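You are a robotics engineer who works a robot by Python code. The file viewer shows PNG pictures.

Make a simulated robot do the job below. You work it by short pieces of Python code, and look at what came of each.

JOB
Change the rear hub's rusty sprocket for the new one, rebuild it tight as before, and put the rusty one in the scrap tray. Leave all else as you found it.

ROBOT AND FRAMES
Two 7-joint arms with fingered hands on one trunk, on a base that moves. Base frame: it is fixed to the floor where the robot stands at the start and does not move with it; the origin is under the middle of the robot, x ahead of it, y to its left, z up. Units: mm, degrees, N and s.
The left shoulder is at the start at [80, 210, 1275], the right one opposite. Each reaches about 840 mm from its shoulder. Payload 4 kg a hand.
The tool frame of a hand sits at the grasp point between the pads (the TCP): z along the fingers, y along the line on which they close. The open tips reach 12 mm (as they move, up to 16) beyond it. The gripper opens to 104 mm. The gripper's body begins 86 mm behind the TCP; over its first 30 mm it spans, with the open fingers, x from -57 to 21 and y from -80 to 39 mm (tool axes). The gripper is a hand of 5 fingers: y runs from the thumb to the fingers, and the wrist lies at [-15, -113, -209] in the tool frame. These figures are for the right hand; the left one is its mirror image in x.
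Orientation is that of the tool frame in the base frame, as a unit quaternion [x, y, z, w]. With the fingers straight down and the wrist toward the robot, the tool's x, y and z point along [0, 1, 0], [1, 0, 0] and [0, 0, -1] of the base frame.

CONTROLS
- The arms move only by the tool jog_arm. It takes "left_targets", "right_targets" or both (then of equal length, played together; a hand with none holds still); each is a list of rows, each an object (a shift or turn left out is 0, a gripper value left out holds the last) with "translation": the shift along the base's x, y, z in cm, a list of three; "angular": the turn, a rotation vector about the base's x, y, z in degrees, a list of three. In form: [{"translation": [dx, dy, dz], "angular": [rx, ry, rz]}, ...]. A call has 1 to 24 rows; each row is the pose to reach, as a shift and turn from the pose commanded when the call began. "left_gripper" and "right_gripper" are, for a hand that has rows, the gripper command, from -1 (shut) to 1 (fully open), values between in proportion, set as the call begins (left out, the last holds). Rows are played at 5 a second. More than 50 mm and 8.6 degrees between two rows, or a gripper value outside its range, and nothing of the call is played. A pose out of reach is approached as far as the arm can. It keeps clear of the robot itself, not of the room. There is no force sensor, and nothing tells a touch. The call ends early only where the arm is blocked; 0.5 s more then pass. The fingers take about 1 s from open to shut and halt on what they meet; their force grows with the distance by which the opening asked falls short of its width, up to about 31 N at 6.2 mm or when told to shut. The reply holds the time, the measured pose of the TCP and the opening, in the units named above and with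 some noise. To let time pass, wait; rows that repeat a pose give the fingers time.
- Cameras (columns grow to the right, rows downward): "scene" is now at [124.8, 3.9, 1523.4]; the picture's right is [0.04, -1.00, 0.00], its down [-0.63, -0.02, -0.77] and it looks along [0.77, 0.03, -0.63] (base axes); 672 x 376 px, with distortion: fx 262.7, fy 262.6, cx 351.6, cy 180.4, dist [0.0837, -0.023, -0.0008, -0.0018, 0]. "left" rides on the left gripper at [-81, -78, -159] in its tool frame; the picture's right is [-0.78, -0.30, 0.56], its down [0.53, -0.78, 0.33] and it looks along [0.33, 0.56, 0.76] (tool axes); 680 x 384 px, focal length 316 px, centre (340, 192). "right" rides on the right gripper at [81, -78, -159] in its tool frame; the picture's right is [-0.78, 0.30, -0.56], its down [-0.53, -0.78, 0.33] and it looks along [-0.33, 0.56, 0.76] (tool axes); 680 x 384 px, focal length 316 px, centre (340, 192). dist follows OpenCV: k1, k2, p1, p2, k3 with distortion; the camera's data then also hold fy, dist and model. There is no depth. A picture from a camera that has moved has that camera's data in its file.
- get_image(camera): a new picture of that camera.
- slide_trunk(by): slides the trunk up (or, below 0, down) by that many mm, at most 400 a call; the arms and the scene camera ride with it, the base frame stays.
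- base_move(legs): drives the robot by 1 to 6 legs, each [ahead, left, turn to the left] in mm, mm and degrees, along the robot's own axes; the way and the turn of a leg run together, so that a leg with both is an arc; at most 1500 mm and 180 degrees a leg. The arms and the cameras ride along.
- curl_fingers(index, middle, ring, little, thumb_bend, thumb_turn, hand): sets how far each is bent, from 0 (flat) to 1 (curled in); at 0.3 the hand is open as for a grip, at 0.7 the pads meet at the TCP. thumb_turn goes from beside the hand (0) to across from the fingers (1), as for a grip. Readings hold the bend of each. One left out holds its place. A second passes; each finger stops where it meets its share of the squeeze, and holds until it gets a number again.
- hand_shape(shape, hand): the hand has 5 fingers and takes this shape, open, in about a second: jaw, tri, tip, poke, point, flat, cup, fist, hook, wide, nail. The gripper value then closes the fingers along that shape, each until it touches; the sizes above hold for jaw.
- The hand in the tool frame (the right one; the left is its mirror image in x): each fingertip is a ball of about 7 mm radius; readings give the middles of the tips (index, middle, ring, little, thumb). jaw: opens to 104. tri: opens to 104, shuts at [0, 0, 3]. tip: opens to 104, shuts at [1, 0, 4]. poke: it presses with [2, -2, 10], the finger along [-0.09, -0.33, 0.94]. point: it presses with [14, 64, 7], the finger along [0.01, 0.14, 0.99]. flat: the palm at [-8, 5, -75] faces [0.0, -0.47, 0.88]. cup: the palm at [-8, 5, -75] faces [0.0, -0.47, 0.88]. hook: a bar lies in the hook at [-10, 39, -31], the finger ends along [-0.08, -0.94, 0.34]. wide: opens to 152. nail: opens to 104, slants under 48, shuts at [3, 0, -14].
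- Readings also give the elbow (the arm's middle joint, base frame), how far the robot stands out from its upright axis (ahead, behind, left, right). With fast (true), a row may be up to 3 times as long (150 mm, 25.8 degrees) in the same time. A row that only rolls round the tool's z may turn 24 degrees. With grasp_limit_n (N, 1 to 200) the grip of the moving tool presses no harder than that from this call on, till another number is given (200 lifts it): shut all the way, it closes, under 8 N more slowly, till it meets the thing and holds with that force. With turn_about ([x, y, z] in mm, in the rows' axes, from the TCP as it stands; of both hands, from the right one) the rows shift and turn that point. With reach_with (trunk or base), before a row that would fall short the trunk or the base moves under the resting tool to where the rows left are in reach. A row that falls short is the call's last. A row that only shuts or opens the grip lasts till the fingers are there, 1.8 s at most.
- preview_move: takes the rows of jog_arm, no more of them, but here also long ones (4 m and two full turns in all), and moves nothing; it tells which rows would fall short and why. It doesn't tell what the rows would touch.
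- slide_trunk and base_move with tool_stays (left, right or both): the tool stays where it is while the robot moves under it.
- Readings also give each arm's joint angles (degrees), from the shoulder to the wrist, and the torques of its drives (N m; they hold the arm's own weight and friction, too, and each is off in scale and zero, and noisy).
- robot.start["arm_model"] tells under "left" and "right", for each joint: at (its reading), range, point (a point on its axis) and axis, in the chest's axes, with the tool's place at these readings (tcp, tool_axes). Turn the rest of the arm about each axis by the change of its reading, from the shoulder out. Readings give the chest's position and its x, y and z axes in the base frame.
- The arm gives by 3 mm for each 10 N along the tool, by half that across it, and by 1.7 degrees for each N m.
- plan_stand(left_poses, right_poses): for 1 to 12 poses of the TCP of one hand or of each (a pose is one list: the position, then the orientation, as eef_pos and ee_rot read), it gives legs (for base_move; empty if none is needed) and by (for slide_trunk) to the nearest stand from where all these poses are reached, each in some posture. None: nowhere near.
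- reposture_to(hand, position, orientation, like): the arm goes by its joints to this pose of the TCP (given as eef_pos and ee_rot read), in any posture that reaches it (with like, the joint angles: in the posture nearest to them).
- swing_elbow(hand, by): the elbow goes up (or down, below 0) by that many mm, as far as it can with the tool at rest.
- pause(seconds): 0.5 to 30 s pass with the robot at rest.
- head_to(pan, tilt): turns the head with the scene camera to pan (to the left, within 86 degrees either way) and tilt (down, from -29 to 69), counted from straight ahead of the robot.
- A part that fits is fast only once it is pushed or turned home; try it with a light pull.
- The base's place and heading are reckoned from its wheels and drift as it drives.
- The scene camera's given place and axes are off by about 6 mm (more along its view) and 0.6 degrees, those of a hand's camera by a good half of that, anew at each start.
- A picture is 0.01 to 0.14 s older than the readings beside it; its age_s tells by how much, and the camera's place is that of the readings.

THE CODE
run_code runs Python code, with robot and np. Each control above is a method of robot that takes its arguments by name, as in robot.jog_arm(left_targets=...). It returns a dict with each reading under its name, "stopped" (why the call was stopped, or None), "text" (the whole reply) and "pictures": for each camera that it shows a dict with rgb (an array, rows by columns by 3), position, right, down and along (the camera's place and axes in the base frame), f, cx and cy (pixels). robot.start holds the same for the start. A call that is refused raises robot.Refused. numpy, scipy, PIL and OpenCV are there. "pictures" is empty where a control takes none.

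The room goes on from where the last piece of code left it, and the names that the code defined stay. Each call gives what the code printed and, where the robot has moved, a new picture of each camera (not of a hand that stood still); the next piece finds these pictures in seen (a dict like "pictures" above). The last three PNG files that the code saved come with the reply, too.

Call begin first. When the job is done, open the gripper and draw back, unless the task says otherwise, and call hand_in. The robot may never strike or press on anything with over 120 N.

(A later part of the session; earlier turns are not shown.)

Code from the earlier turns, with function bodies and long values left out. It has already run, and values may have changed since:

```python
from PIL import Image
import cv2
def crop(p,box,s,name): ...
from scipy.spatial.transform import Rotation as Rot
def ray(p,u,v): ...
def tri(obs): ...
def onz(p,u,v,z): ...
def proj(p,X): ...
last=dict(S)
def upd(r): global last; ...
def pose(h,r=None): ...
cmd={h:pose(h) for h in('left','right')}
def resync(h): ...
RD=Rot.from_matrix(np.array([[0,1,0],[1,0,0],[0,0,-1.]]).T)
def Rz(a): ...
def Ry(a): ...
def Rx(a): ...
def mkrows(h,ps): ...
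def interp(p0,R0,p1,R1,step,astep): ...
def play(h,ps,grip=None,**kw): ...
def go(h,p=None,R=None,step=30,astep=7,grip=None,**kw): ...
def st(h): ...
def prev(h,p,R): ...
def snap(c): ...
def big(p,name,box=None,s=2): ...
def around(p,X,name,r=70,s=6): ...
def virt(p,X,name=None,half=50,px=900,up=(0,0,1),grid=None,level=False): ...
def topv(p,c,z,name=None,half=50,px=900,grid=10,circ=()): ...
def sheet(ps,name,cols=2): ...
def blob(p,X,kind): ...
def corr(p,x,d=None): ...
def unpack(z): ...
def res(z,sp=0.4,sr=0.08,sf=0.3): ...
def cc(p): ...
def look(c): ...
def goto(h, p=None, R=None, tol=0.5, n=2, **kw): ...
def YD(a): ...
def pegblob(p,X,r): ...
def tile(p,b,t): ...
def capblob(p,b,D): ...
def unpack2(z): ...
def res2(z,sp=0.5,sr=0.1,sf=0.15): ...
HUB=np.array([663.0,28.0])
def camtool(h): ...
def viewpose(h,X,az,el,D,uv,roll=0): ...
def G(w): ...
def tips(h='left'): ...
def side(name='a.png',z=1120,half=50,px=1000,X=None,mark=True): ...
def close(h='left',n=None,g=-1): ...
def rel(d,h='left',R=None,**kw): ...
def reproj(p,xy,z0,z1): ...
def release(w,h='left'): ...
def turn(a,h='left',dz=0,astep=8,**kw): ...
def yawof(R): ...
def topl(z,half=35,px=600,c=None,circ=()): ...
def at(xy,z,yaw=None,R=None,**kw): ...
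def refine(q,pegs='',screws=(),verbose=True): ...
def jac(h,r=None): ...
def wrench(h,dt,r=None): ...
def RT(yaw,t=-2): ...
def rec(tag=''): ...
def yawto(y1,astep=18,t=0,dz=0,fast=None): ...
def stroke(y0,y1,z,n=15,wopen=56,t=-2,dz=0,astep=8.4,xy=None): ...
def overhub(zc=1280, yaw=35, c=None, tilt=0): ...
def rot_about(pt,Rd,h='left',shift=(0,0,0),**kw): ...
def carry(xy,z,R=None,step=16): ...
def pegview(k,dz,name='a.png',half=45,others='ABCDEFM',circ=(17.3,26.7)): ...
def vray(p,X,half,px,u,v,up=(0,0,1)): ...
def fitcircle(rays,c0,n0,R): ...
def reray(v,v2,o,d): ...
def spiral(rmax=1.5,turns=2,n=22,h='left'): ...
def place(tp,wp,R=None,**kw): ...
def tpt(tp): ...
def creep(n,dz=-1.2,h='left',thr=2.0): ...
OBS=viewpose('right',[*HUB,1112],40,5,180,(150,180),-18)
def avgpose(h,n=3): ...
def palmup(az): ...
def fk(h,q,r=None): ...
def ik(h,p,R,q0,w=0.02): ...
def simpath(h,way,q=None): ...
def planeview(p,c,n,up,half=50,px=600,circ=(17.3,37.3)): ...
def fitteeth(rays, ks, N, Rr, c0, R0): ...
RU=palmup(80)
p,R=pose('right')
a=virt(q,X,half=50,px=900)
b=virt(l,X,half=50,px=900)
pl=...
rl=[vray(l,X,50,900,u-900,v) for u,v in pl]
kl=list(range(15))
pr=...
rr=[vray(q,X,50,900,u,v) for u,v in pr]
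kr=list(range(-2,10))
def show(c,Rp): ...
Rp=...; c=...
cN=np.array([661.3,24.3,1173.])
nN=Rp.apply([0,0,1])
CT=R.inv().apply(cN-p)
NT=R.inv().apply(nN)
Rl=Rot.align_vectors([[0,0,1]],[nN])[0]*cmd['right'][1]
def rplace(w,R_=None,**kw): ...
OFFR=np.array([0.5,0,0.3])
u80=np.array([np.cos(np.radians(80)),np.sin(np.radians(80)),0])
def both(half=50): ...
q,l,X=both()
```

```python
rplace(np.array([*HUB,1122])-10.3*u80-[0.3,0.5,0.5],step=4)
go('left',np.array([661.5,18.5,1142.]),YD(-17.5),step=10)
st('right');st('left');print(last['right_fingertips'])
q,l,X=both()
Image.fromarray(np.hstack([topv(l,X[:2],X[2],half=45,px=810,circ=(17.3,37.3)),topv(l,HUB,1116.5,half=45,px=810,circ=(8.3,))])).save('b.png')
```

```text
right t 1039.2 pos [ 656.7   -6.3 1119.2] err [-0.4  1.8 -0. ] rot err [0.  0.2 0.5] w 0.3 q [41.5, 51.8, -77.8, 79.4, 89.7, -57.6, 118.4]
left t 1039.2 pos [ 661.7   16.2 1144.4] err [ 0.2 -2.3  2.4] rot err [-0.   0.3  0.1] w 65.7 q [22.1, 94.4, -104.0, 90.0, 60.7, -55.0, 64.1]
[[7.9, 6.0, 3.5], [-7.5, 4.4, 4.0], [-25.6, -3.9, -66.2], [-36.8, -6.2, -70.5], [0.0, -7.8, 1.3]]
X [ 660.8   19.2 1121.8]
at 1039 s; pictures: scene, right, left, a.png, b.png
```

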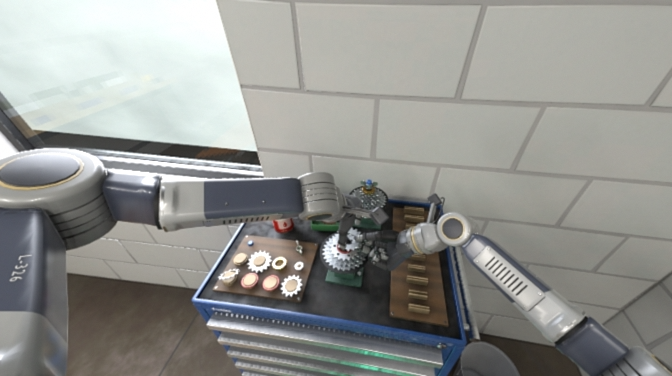

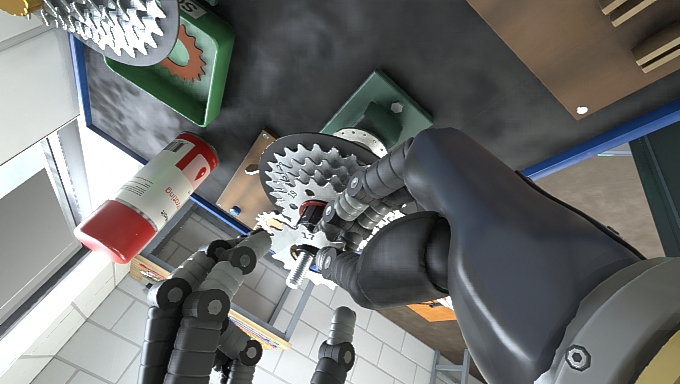

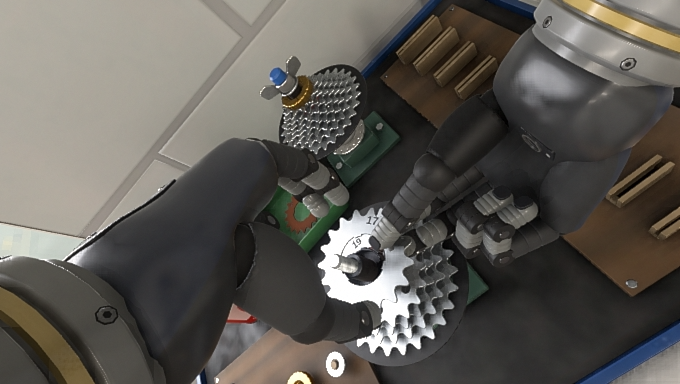

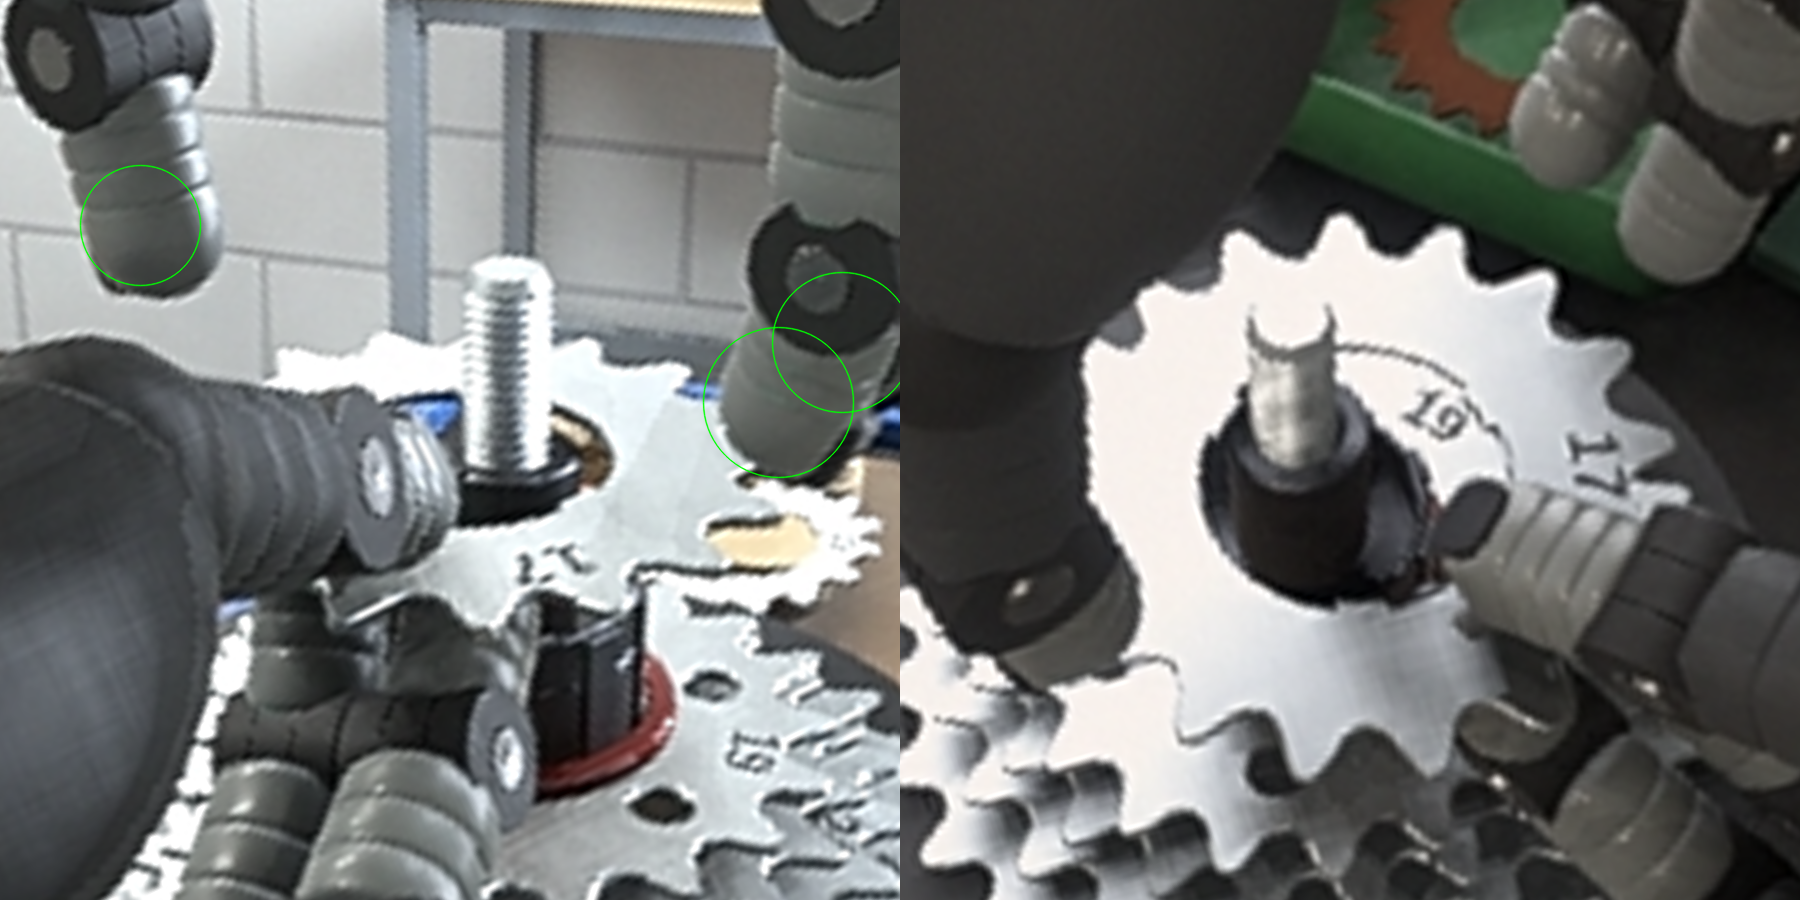

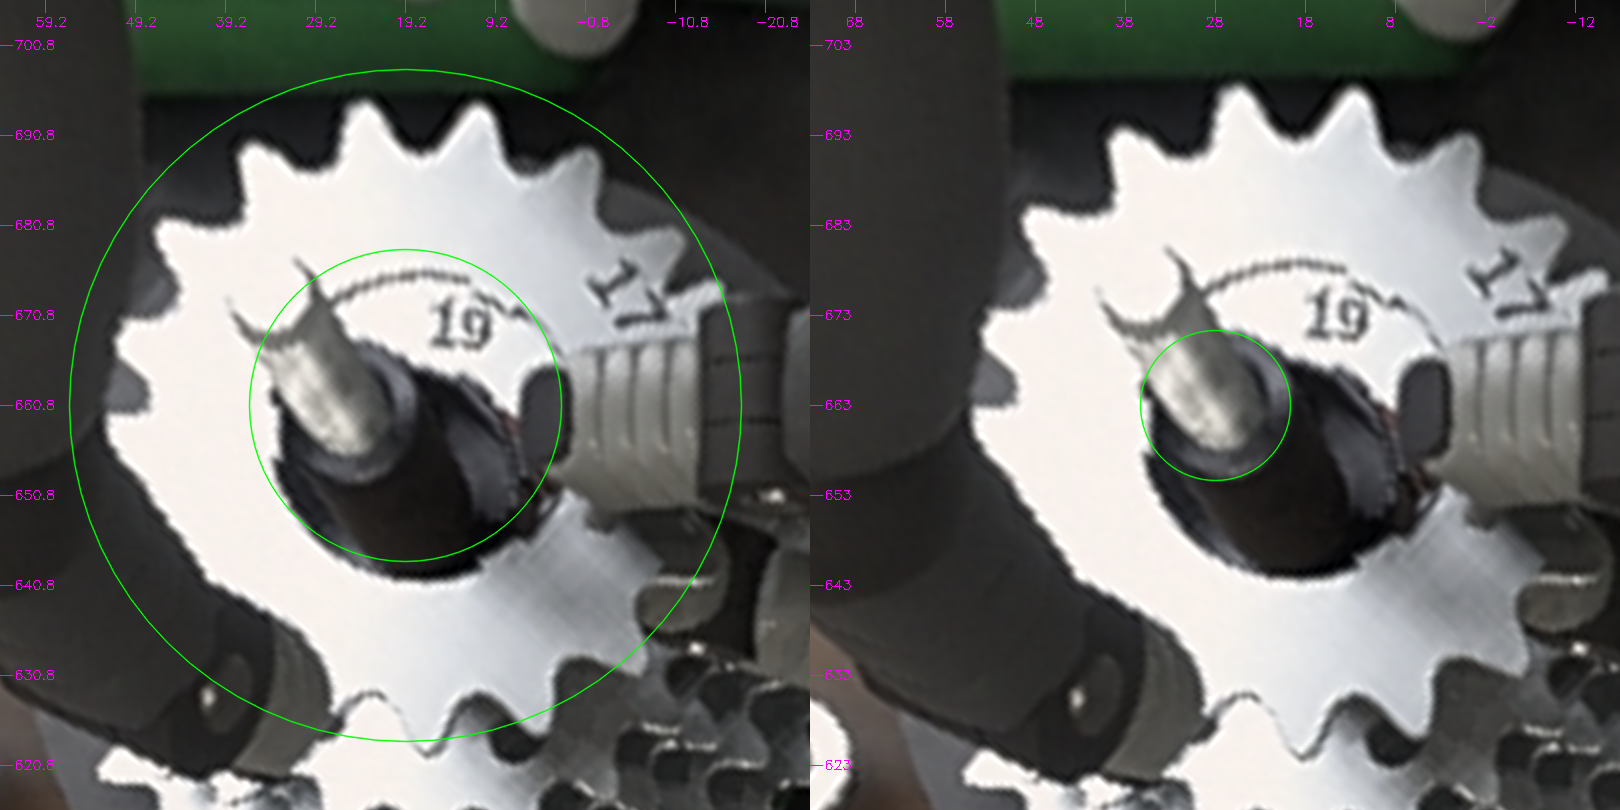

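```python
ims=[q['rgb'][215:300,250:350]]
for i in range(3):
    rel([0,0,-1.0],'right');upd(robot.pause(seconds=0.5));z=look('right');ims.append(z['rgb'][215:300,250:350]);print(pose('right')[0],last['right_fingertips'])
Image.fromarray(np.hstack(ims)).resize((2000,425),Image.BICUBIC).save('c.png')
q,l,X=both()
Image.fromarray(np.hstack([topv(l,(660,17.5),1118.3,half=45,px=810,circ=(17.3,37.3)),topv(l,HUB,1116.5,half=45,px=810,circ=(8.3,))])).save('b.png')
```

```text
[ 656.9   -7.4 1118.8] [[7.9, 6.0, 3.5], [-7.5, 4.4, 4.0], [-25.6, -3.9, -66.2], [-36.8, -6.2, -70.5], [0.0, -7.8, 1.3]]
[ 656.3   -8.  1117.3] [[7.9, 6.0, 3.5], [-7.5, 4.4, 4.0], [-25.6, -3.9, -66.2], [-36.8, -6.2, -70.5], [0.0, -7.8, 1.3]]
[ 657.    -9.  1116.1] [[7.9, 6.0, 3.5], [-7.5, 4.4, 4.0], [-25.6, -3.9, -66.2], [-36.8, -6.2, -70.5], [0.0, -7.8, 1.3]]
X [ 661.1   16.5 1118.7]
at 1042 s; pictures: scene, c.png, a.png, b.png
```

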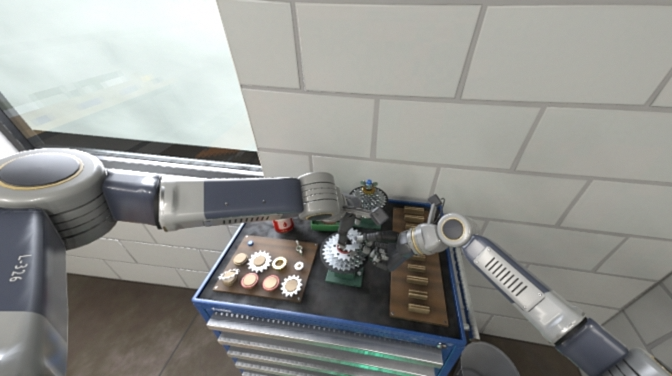

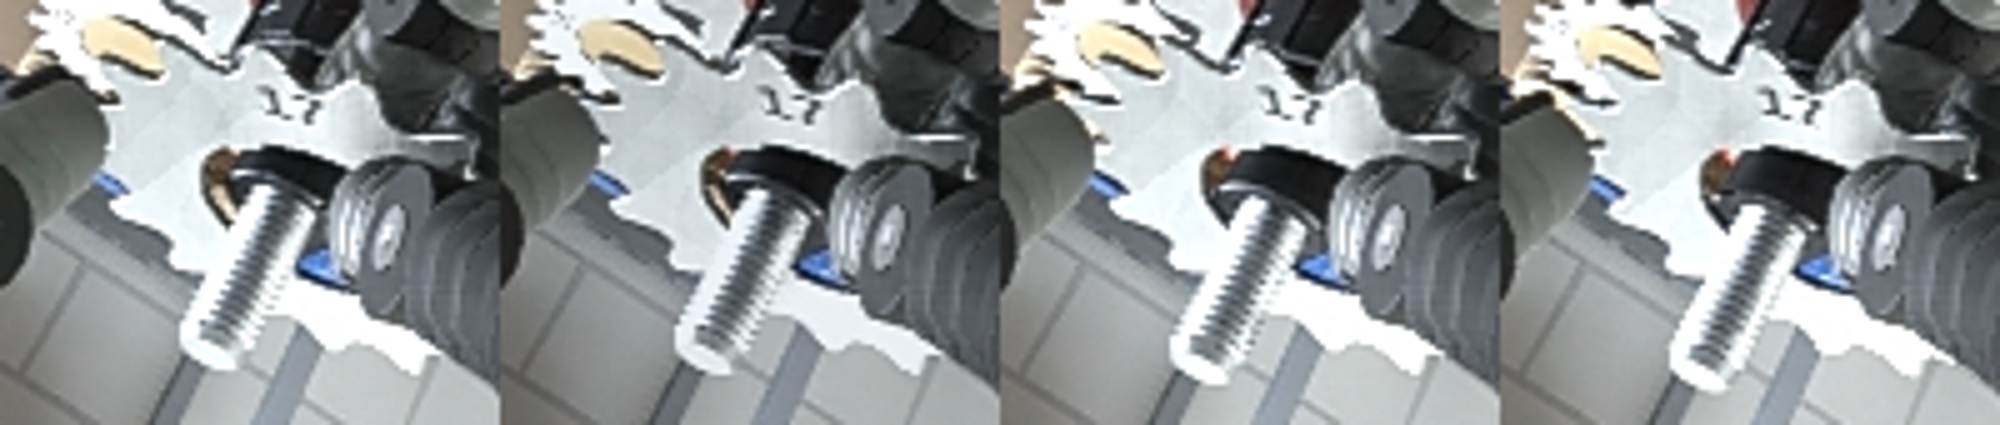

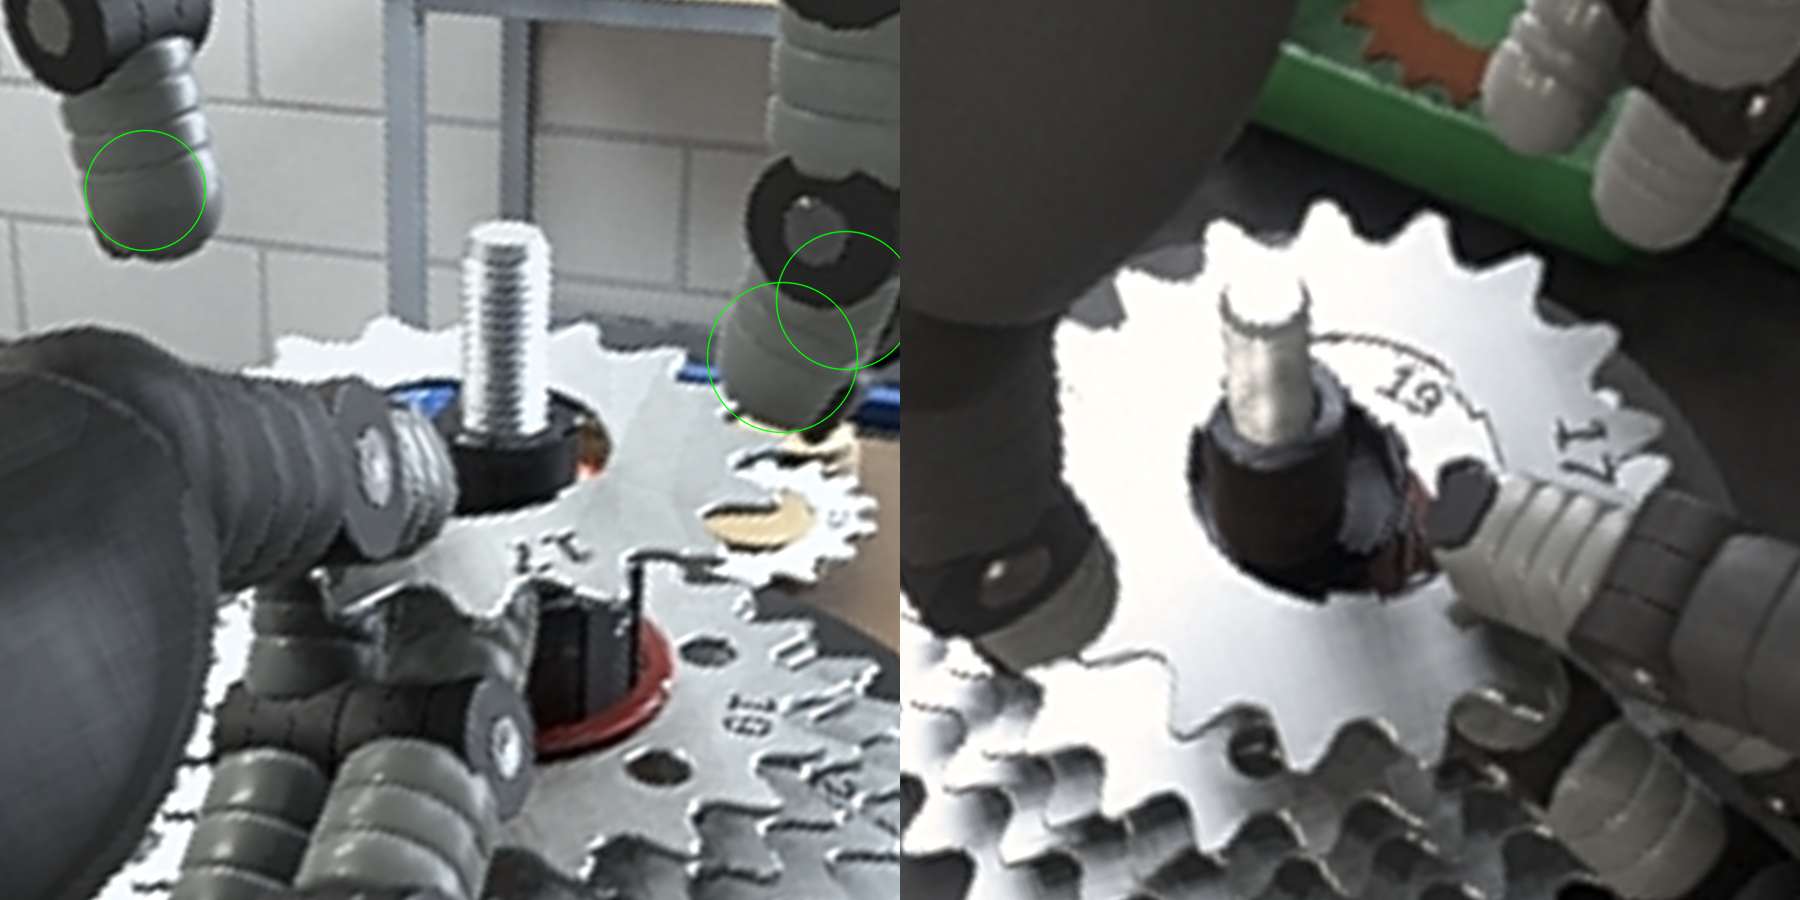

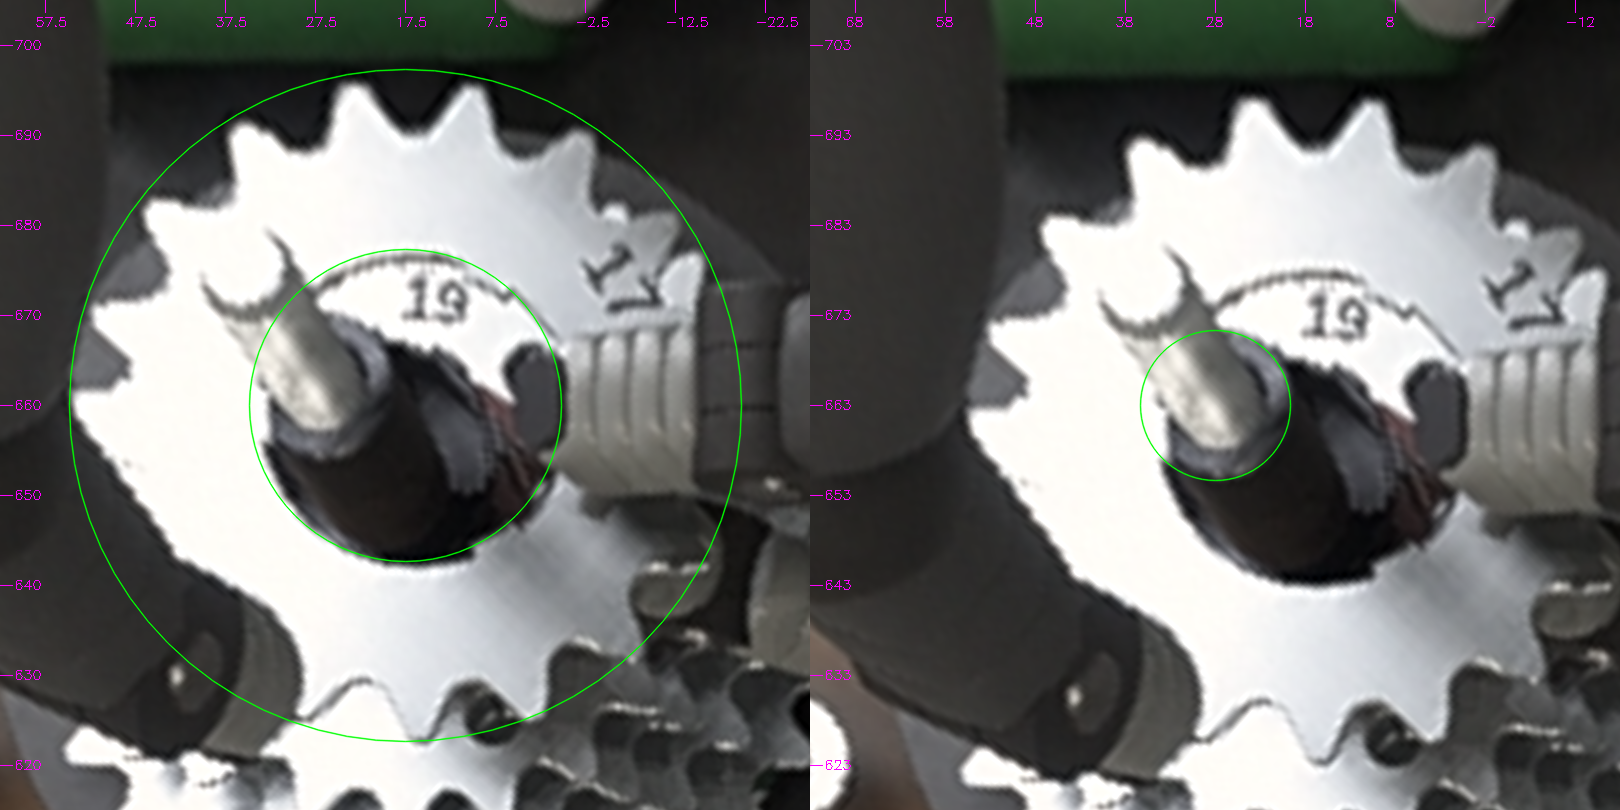

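```python
pl_=l['position']-pose('left')[1].apply(camtool('left')[0]);print(pl_,pose('left')[0],cmd['left'][0])
pm=pose('left')[0]
OFFL=cmd['left'][0]-pm;print(OFFL)
at((659.3,16.7),1132,step=5);at((659.3,16.7),1128.5,step=2);rec()
q,l,X=both()
Image.fromarray(np.hstack([topv(l,pose('left')[0][:2],1118.3,half=45,px=810,circ=(17.3,37.3)),topv(l,HUB,1116.5,half=45,px=810,circ=(8.3,))])).save('b.png')
```

```text
[ 656.95   15.17 1146.31] [ 661.8   16.3 1144.7] [ 661.5   18.5 1142. ]
[-0.3  2.2 -2.7]
 -17.5 err [ 1.1  1.9 -1.2] rerr 0.1 tq [0.54, 11.43, 5.07, 0.63, -0.83, 0.38, 0.31] [[-9.2, 40.0, 3.5], [8.5, 40.0, 3.5], [0.1, -41.3, 2.4]]
X [ 661.1   16.5 1118.7]
at 1044 s; pictures: scene, left, a.png, b.png
```

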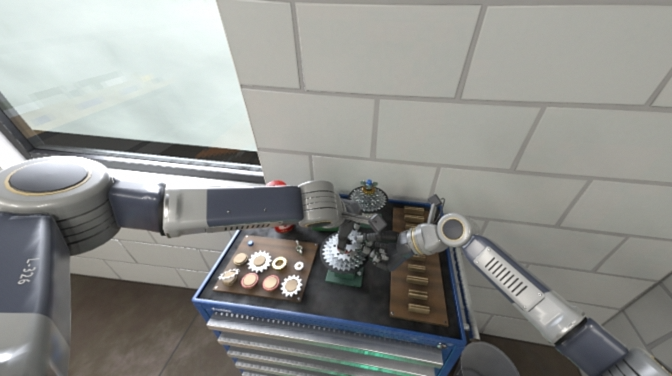

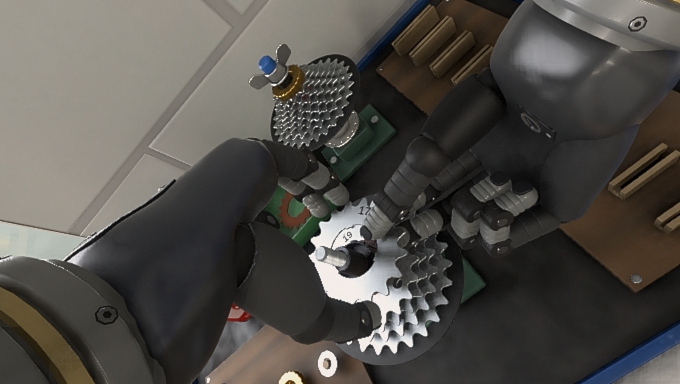

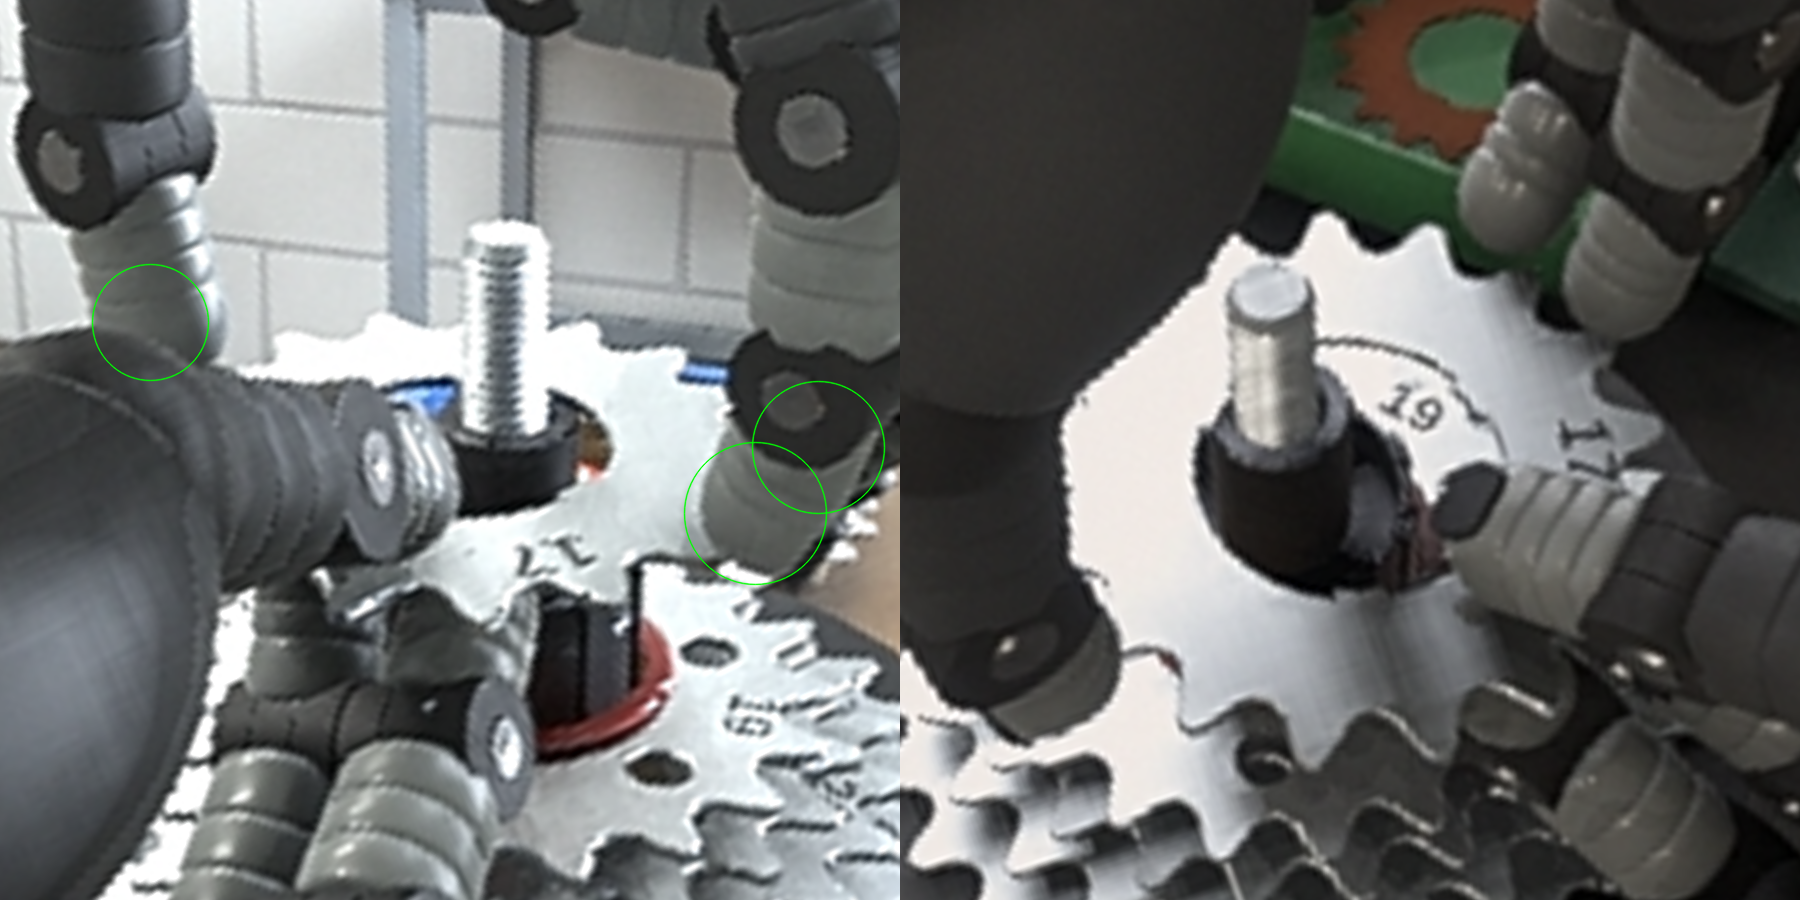

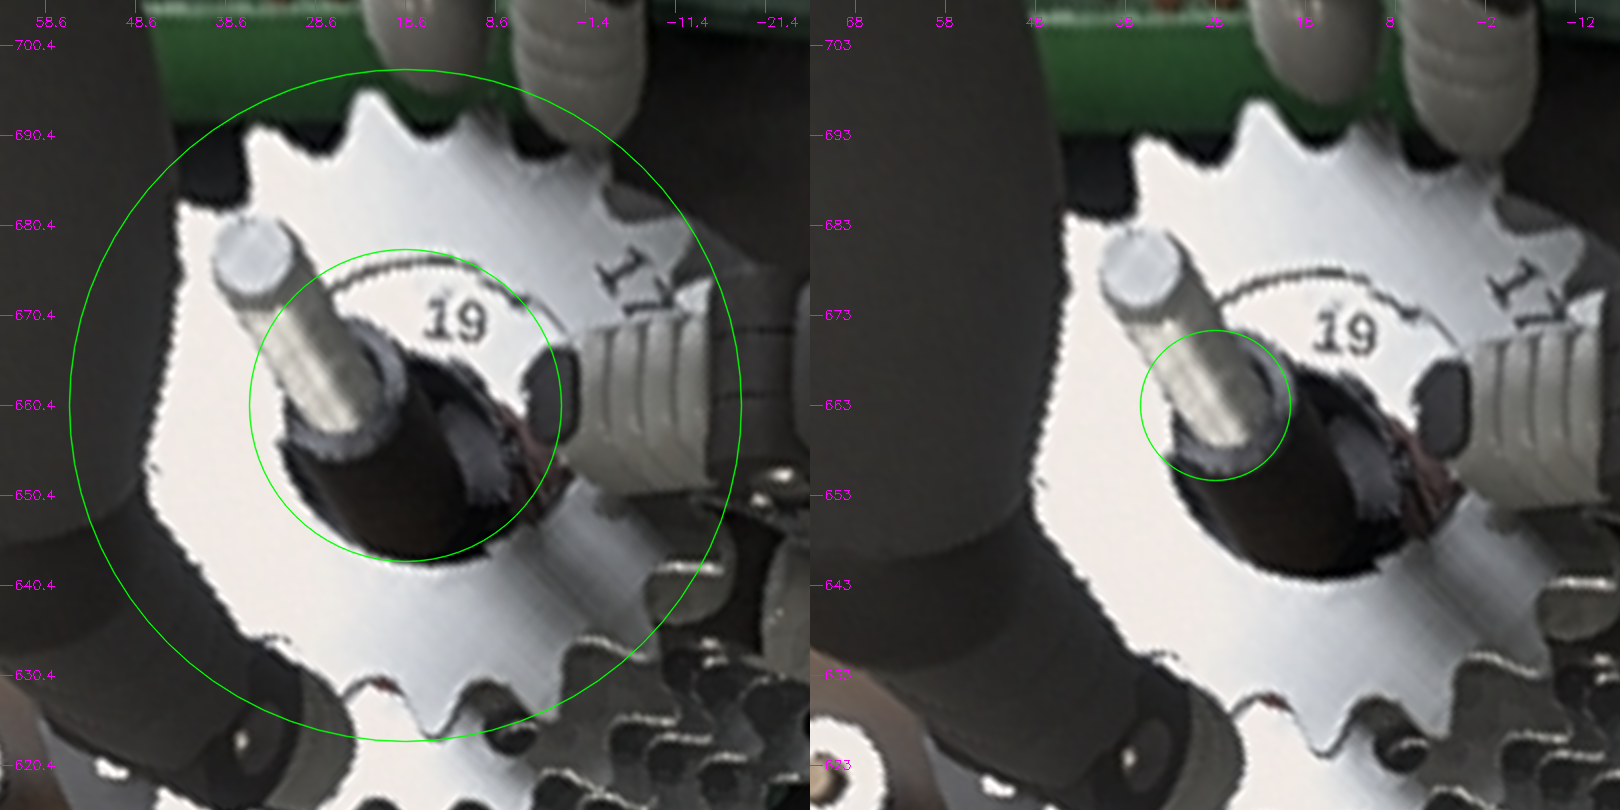

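```python
rel([-0.6,-1.8,-0.8]);rec()
close('left',10);rec();print(last['right_fingertips'])
q,l,X=both()
Image.fromarray(np.hstack([topv(l,pose('left')[0][:2],pose('left')[0][2]-10.5,half=45,px=810,circ=(17.1,36.0)),topv(l,HUB,1116.5,half=45,px=810,circ=(8.3,))])).save('b.png')
```

```text
-17.5 err [ 0.6  2.  -0.8] rerr 0.1 tq [-0.38, 11.16, 5.57, 1.09, -0.68, 0.4, 0.32] [[-9.2, 40.0, 3.5], [8.5, 40.0, 3.5], [0.1, -41.3, 2.4]]
closed w 53.3 tips [[-9.1, 33.8, 4.4], [9.2, 37.1, 4.5]] [-0.2, -33.1, 2.8]
 -17.5 err [1.3 1.6 0.5] rerr 0.1 tq [0.12, 10.17, 4.13, 1.15, -0.36, 0.33, 0.32] [[-9.1, 33.8, 4.4], [9.2, 37.1, 4.5], [-0.2, -33.1, 2.8]]
[[8.5, 7.3, 4.0], [-7.5, 4.4, 4.0], [-25.6, -3.9, -66.2], [-36.8, -6.2, -70.5], [-0.1, -6.6, 3.4]]
X [ 660.8   16.6 1118.4]
at 1046 s; pictures: scene, left, a.png, b.png
```

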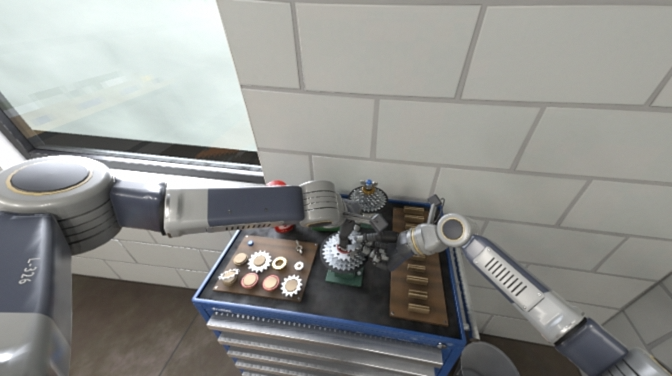

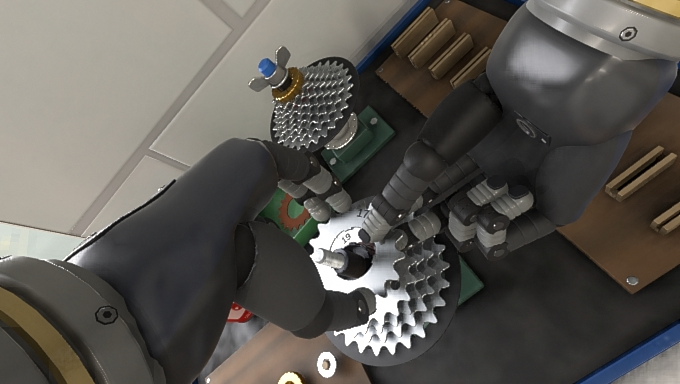

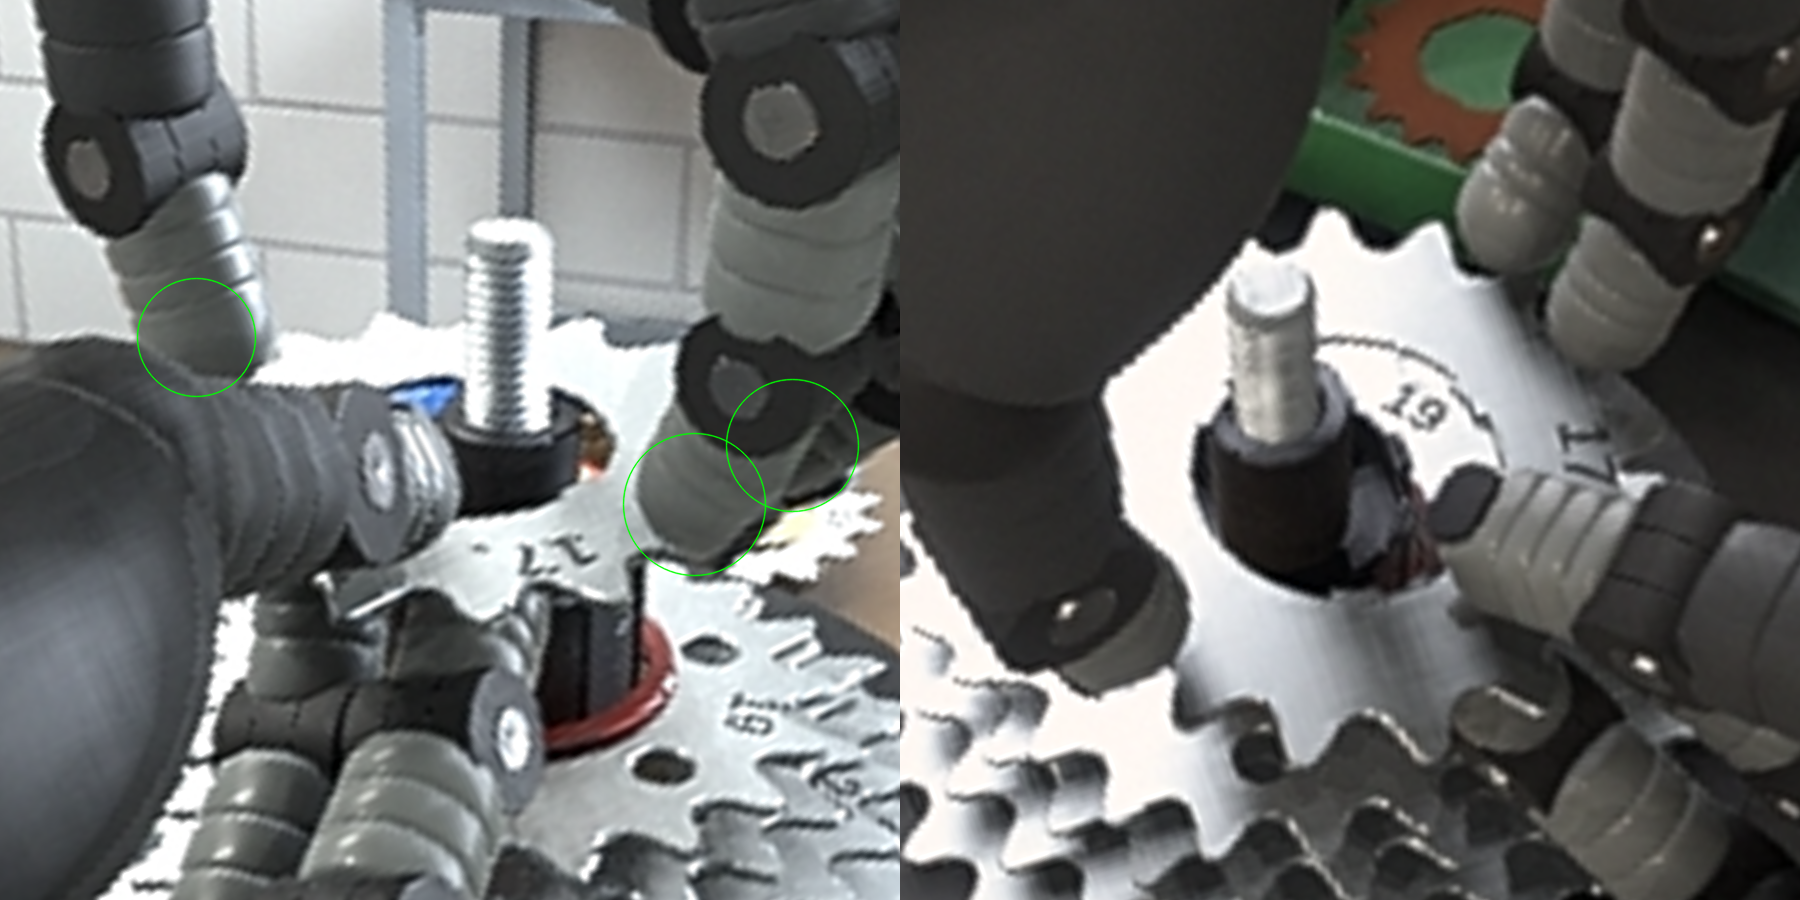

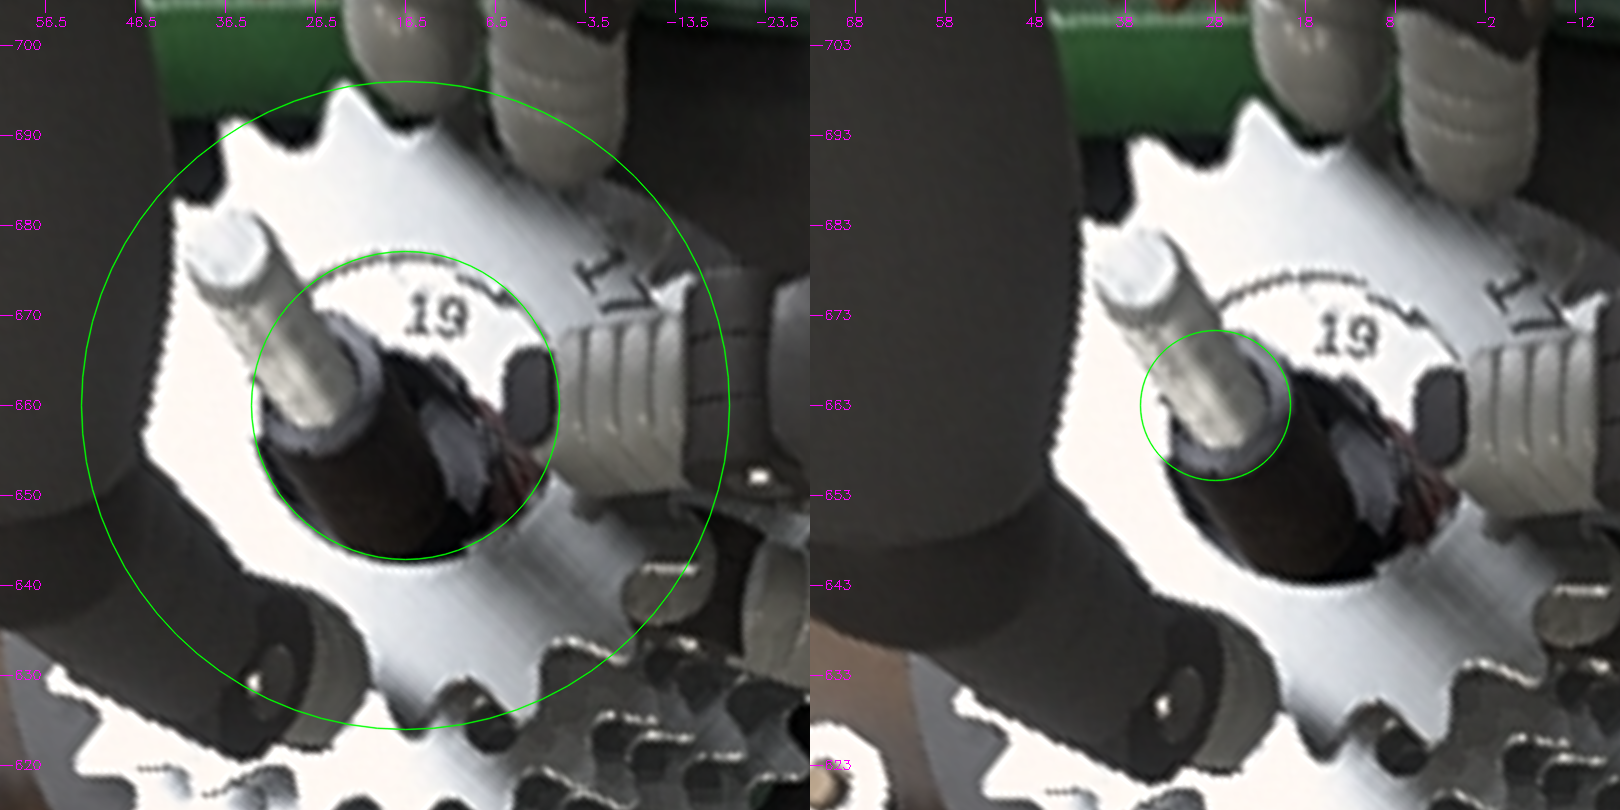

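```python
rows=lambda dz:[{'translation':[0,0,dz*i/30],'angular':[0,0,0]} for i in (1,2,3)]
upd(robot.jog_arm(left_targets=rows(3.7),right_targets=rows(3.0)))
cmd['left']=(cmd['left'][0]+[0,0,3.7],cmd['left'][1]);cmd['right']=(cmd['right'][0]+[0,0,3.0],cmd['right'][1])
rec()
release(7,'right');print(last['right_fingertips']);rec()
q,l,X=both()
```

```text
-17.5 err [-0.4  1.2 -0.9] rerr 0.1 tq [-0.59, 11.45, 4.92, 1.42, -0.42, 0.46, 0.21] [[-8.3, 34.4, 3.9], [9.2, 37.1, 4.5], [0.5, -31.7, 2.9]]
[[7.7, 11.2, 3.7], [-7.8, 12.1, 4.6], [-24.1, -6.8, -55.7], [-37.2, -8.1, -62.3], [0.4, -10.9, 2.9]]
 -17.5 err [-0.3  1.3 -2.3] rerr 0.1 tq [0.22, 12.1, 5.31, 0.69, -0.8, 0.39, 0.29] [[-8.3, 34.4, 3.9], [9.2, 37.1, 4.5], [0.5, -31.7, 2.9]]
X [ 660.8   17.1 1123. ]
at 1050 s; pictures: scene, right, a.png
```

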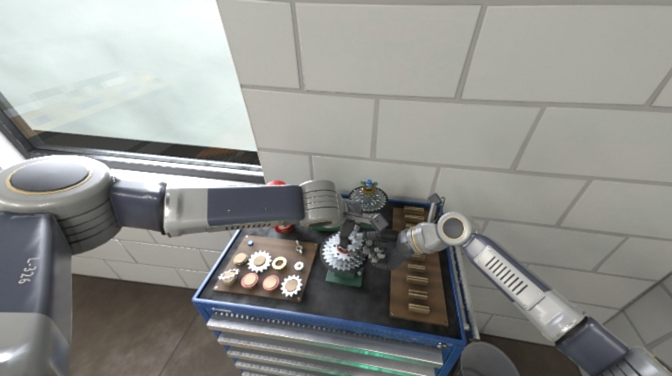

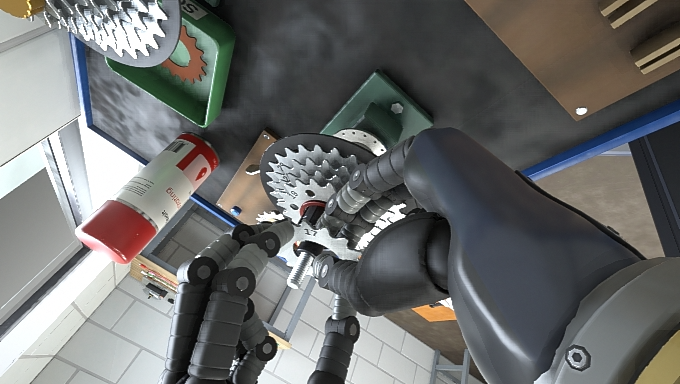

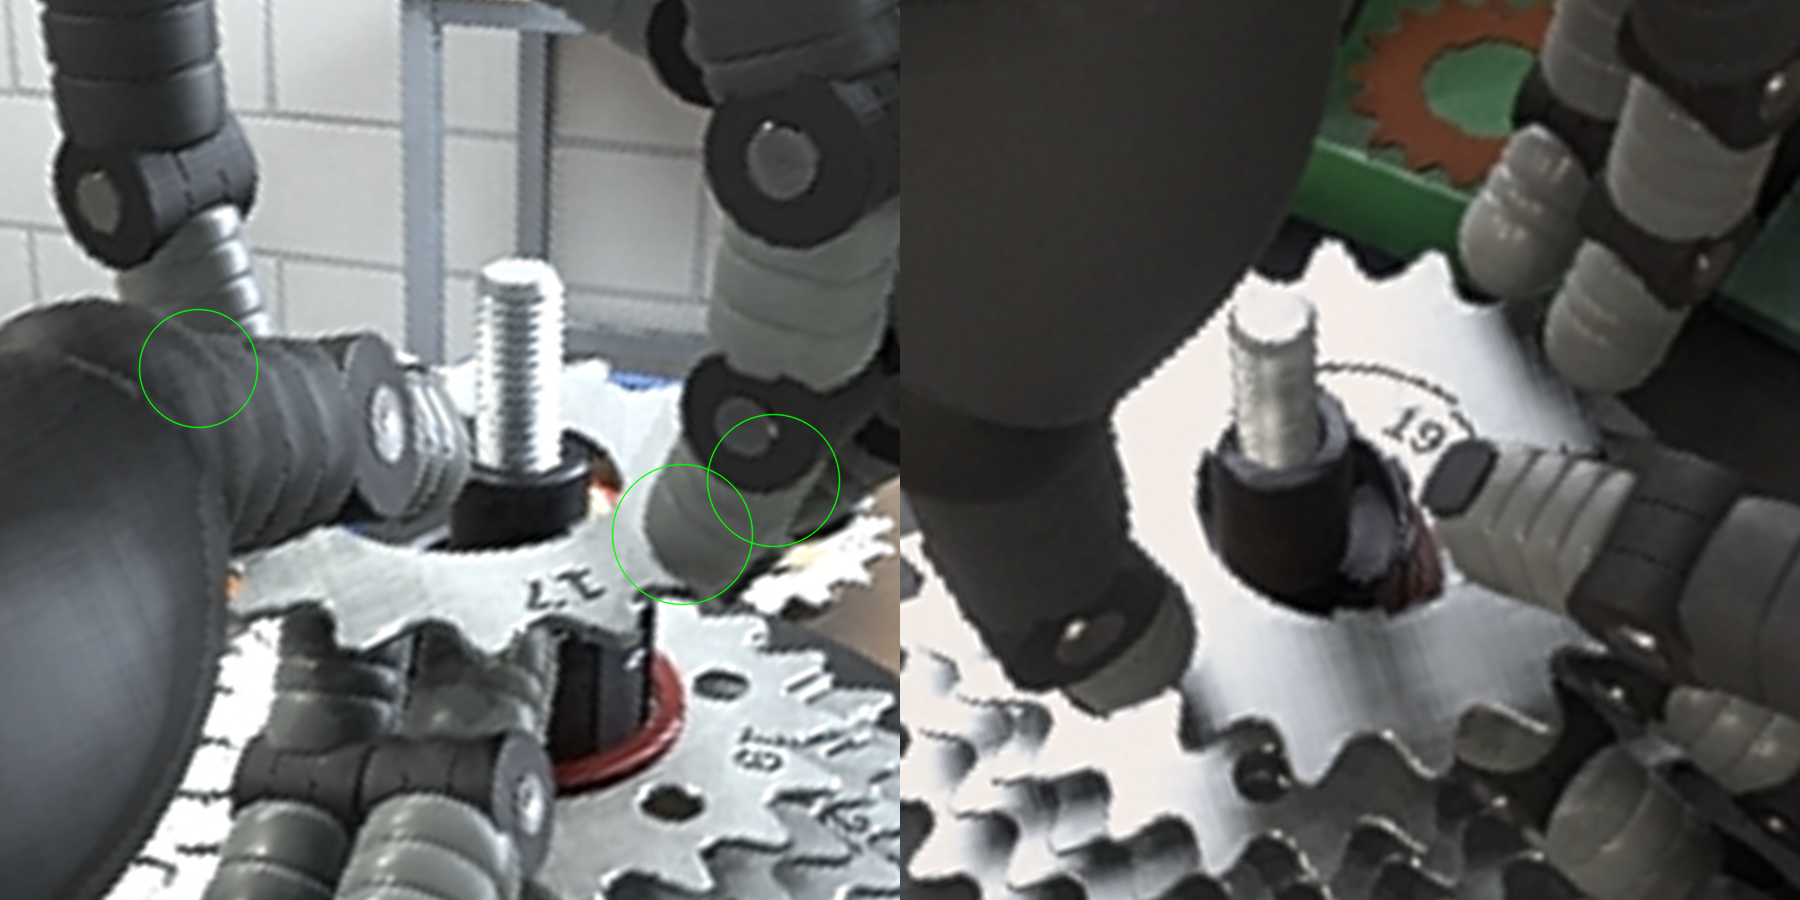

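```python
release(16,'right')
go('right',cmd['right'][0]-cmd['right'][1].apply([0,0,30]),step=6)
go('right',cmd['right'][0]-cmd['right'][1].apply([0,0,40])+[0,0,10],step=15)
rec()
go('right',np.array([690,-140,1200.]),RU,step=25)
upd(robot.hand_shape(shape='fist',hand='right'))
Rmid=Rz(-7)*Rx(60)*RD
go('right',np.array([700,-150,1210.]),Rmid,step=25,astep=8)
go('right',np.array([717,-120,1200.]),OBS[1],step=25,astep=8);st('right')
go('right',OBS[0]+[0,-30,20],step=25)
goto('right',OBS[0],OBS[1],step=15);st('right');print(last['right_elbow'])
at(HUB,cmd['left'][0][2]-OFFL[2],step=4);yawto(-50,6);rec()
q,im=side('a.png',z=1110,half=50)
```

```text
-17.5 err [-0.2  2.2 -1.3] rerr 0.1 tq [-0.23, 12.52, 5.99, 0.75, -0.83, 0.61, 0.32] [[-8.1, 30.8, 3.2], [8.7, 38.6, 4.1], [-0.3, -31.7, 3.7]]
right t 1062.7 pos [ 717.1 -119.8 1199.3] err [ 0.1  0.2 -0.7] rot err [-0.3  0.1 -0.1] w 0.4 q [64.0, 50.3, -98.0, 91.9, 66.2, 14.6, -2.8]
right t 1066.8 pos [ 719.5  -62.4 1104.6] err [ 0.5 -0.3  0.9] rot err [-0.2  0.1 -0.1] w 0.4 q [52.7, 41.2, -101.3, 77.1, 61.2, 27.4, -4.0]
[295.8, -381.7, 1173.8]
 -50.0 err [-0.5  1.8 -1.5] rerr 0.2 tq [0.5, 11.87, 6.15, 1.13, -0.16, 1.02, 0.24] [[-8.1, 30.8, 3.2], [8.7, 38.6, 4.1], [-0.3, -31.7, 3.7]]
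at 1069 s; pictures: scene, right, left, a.png
```

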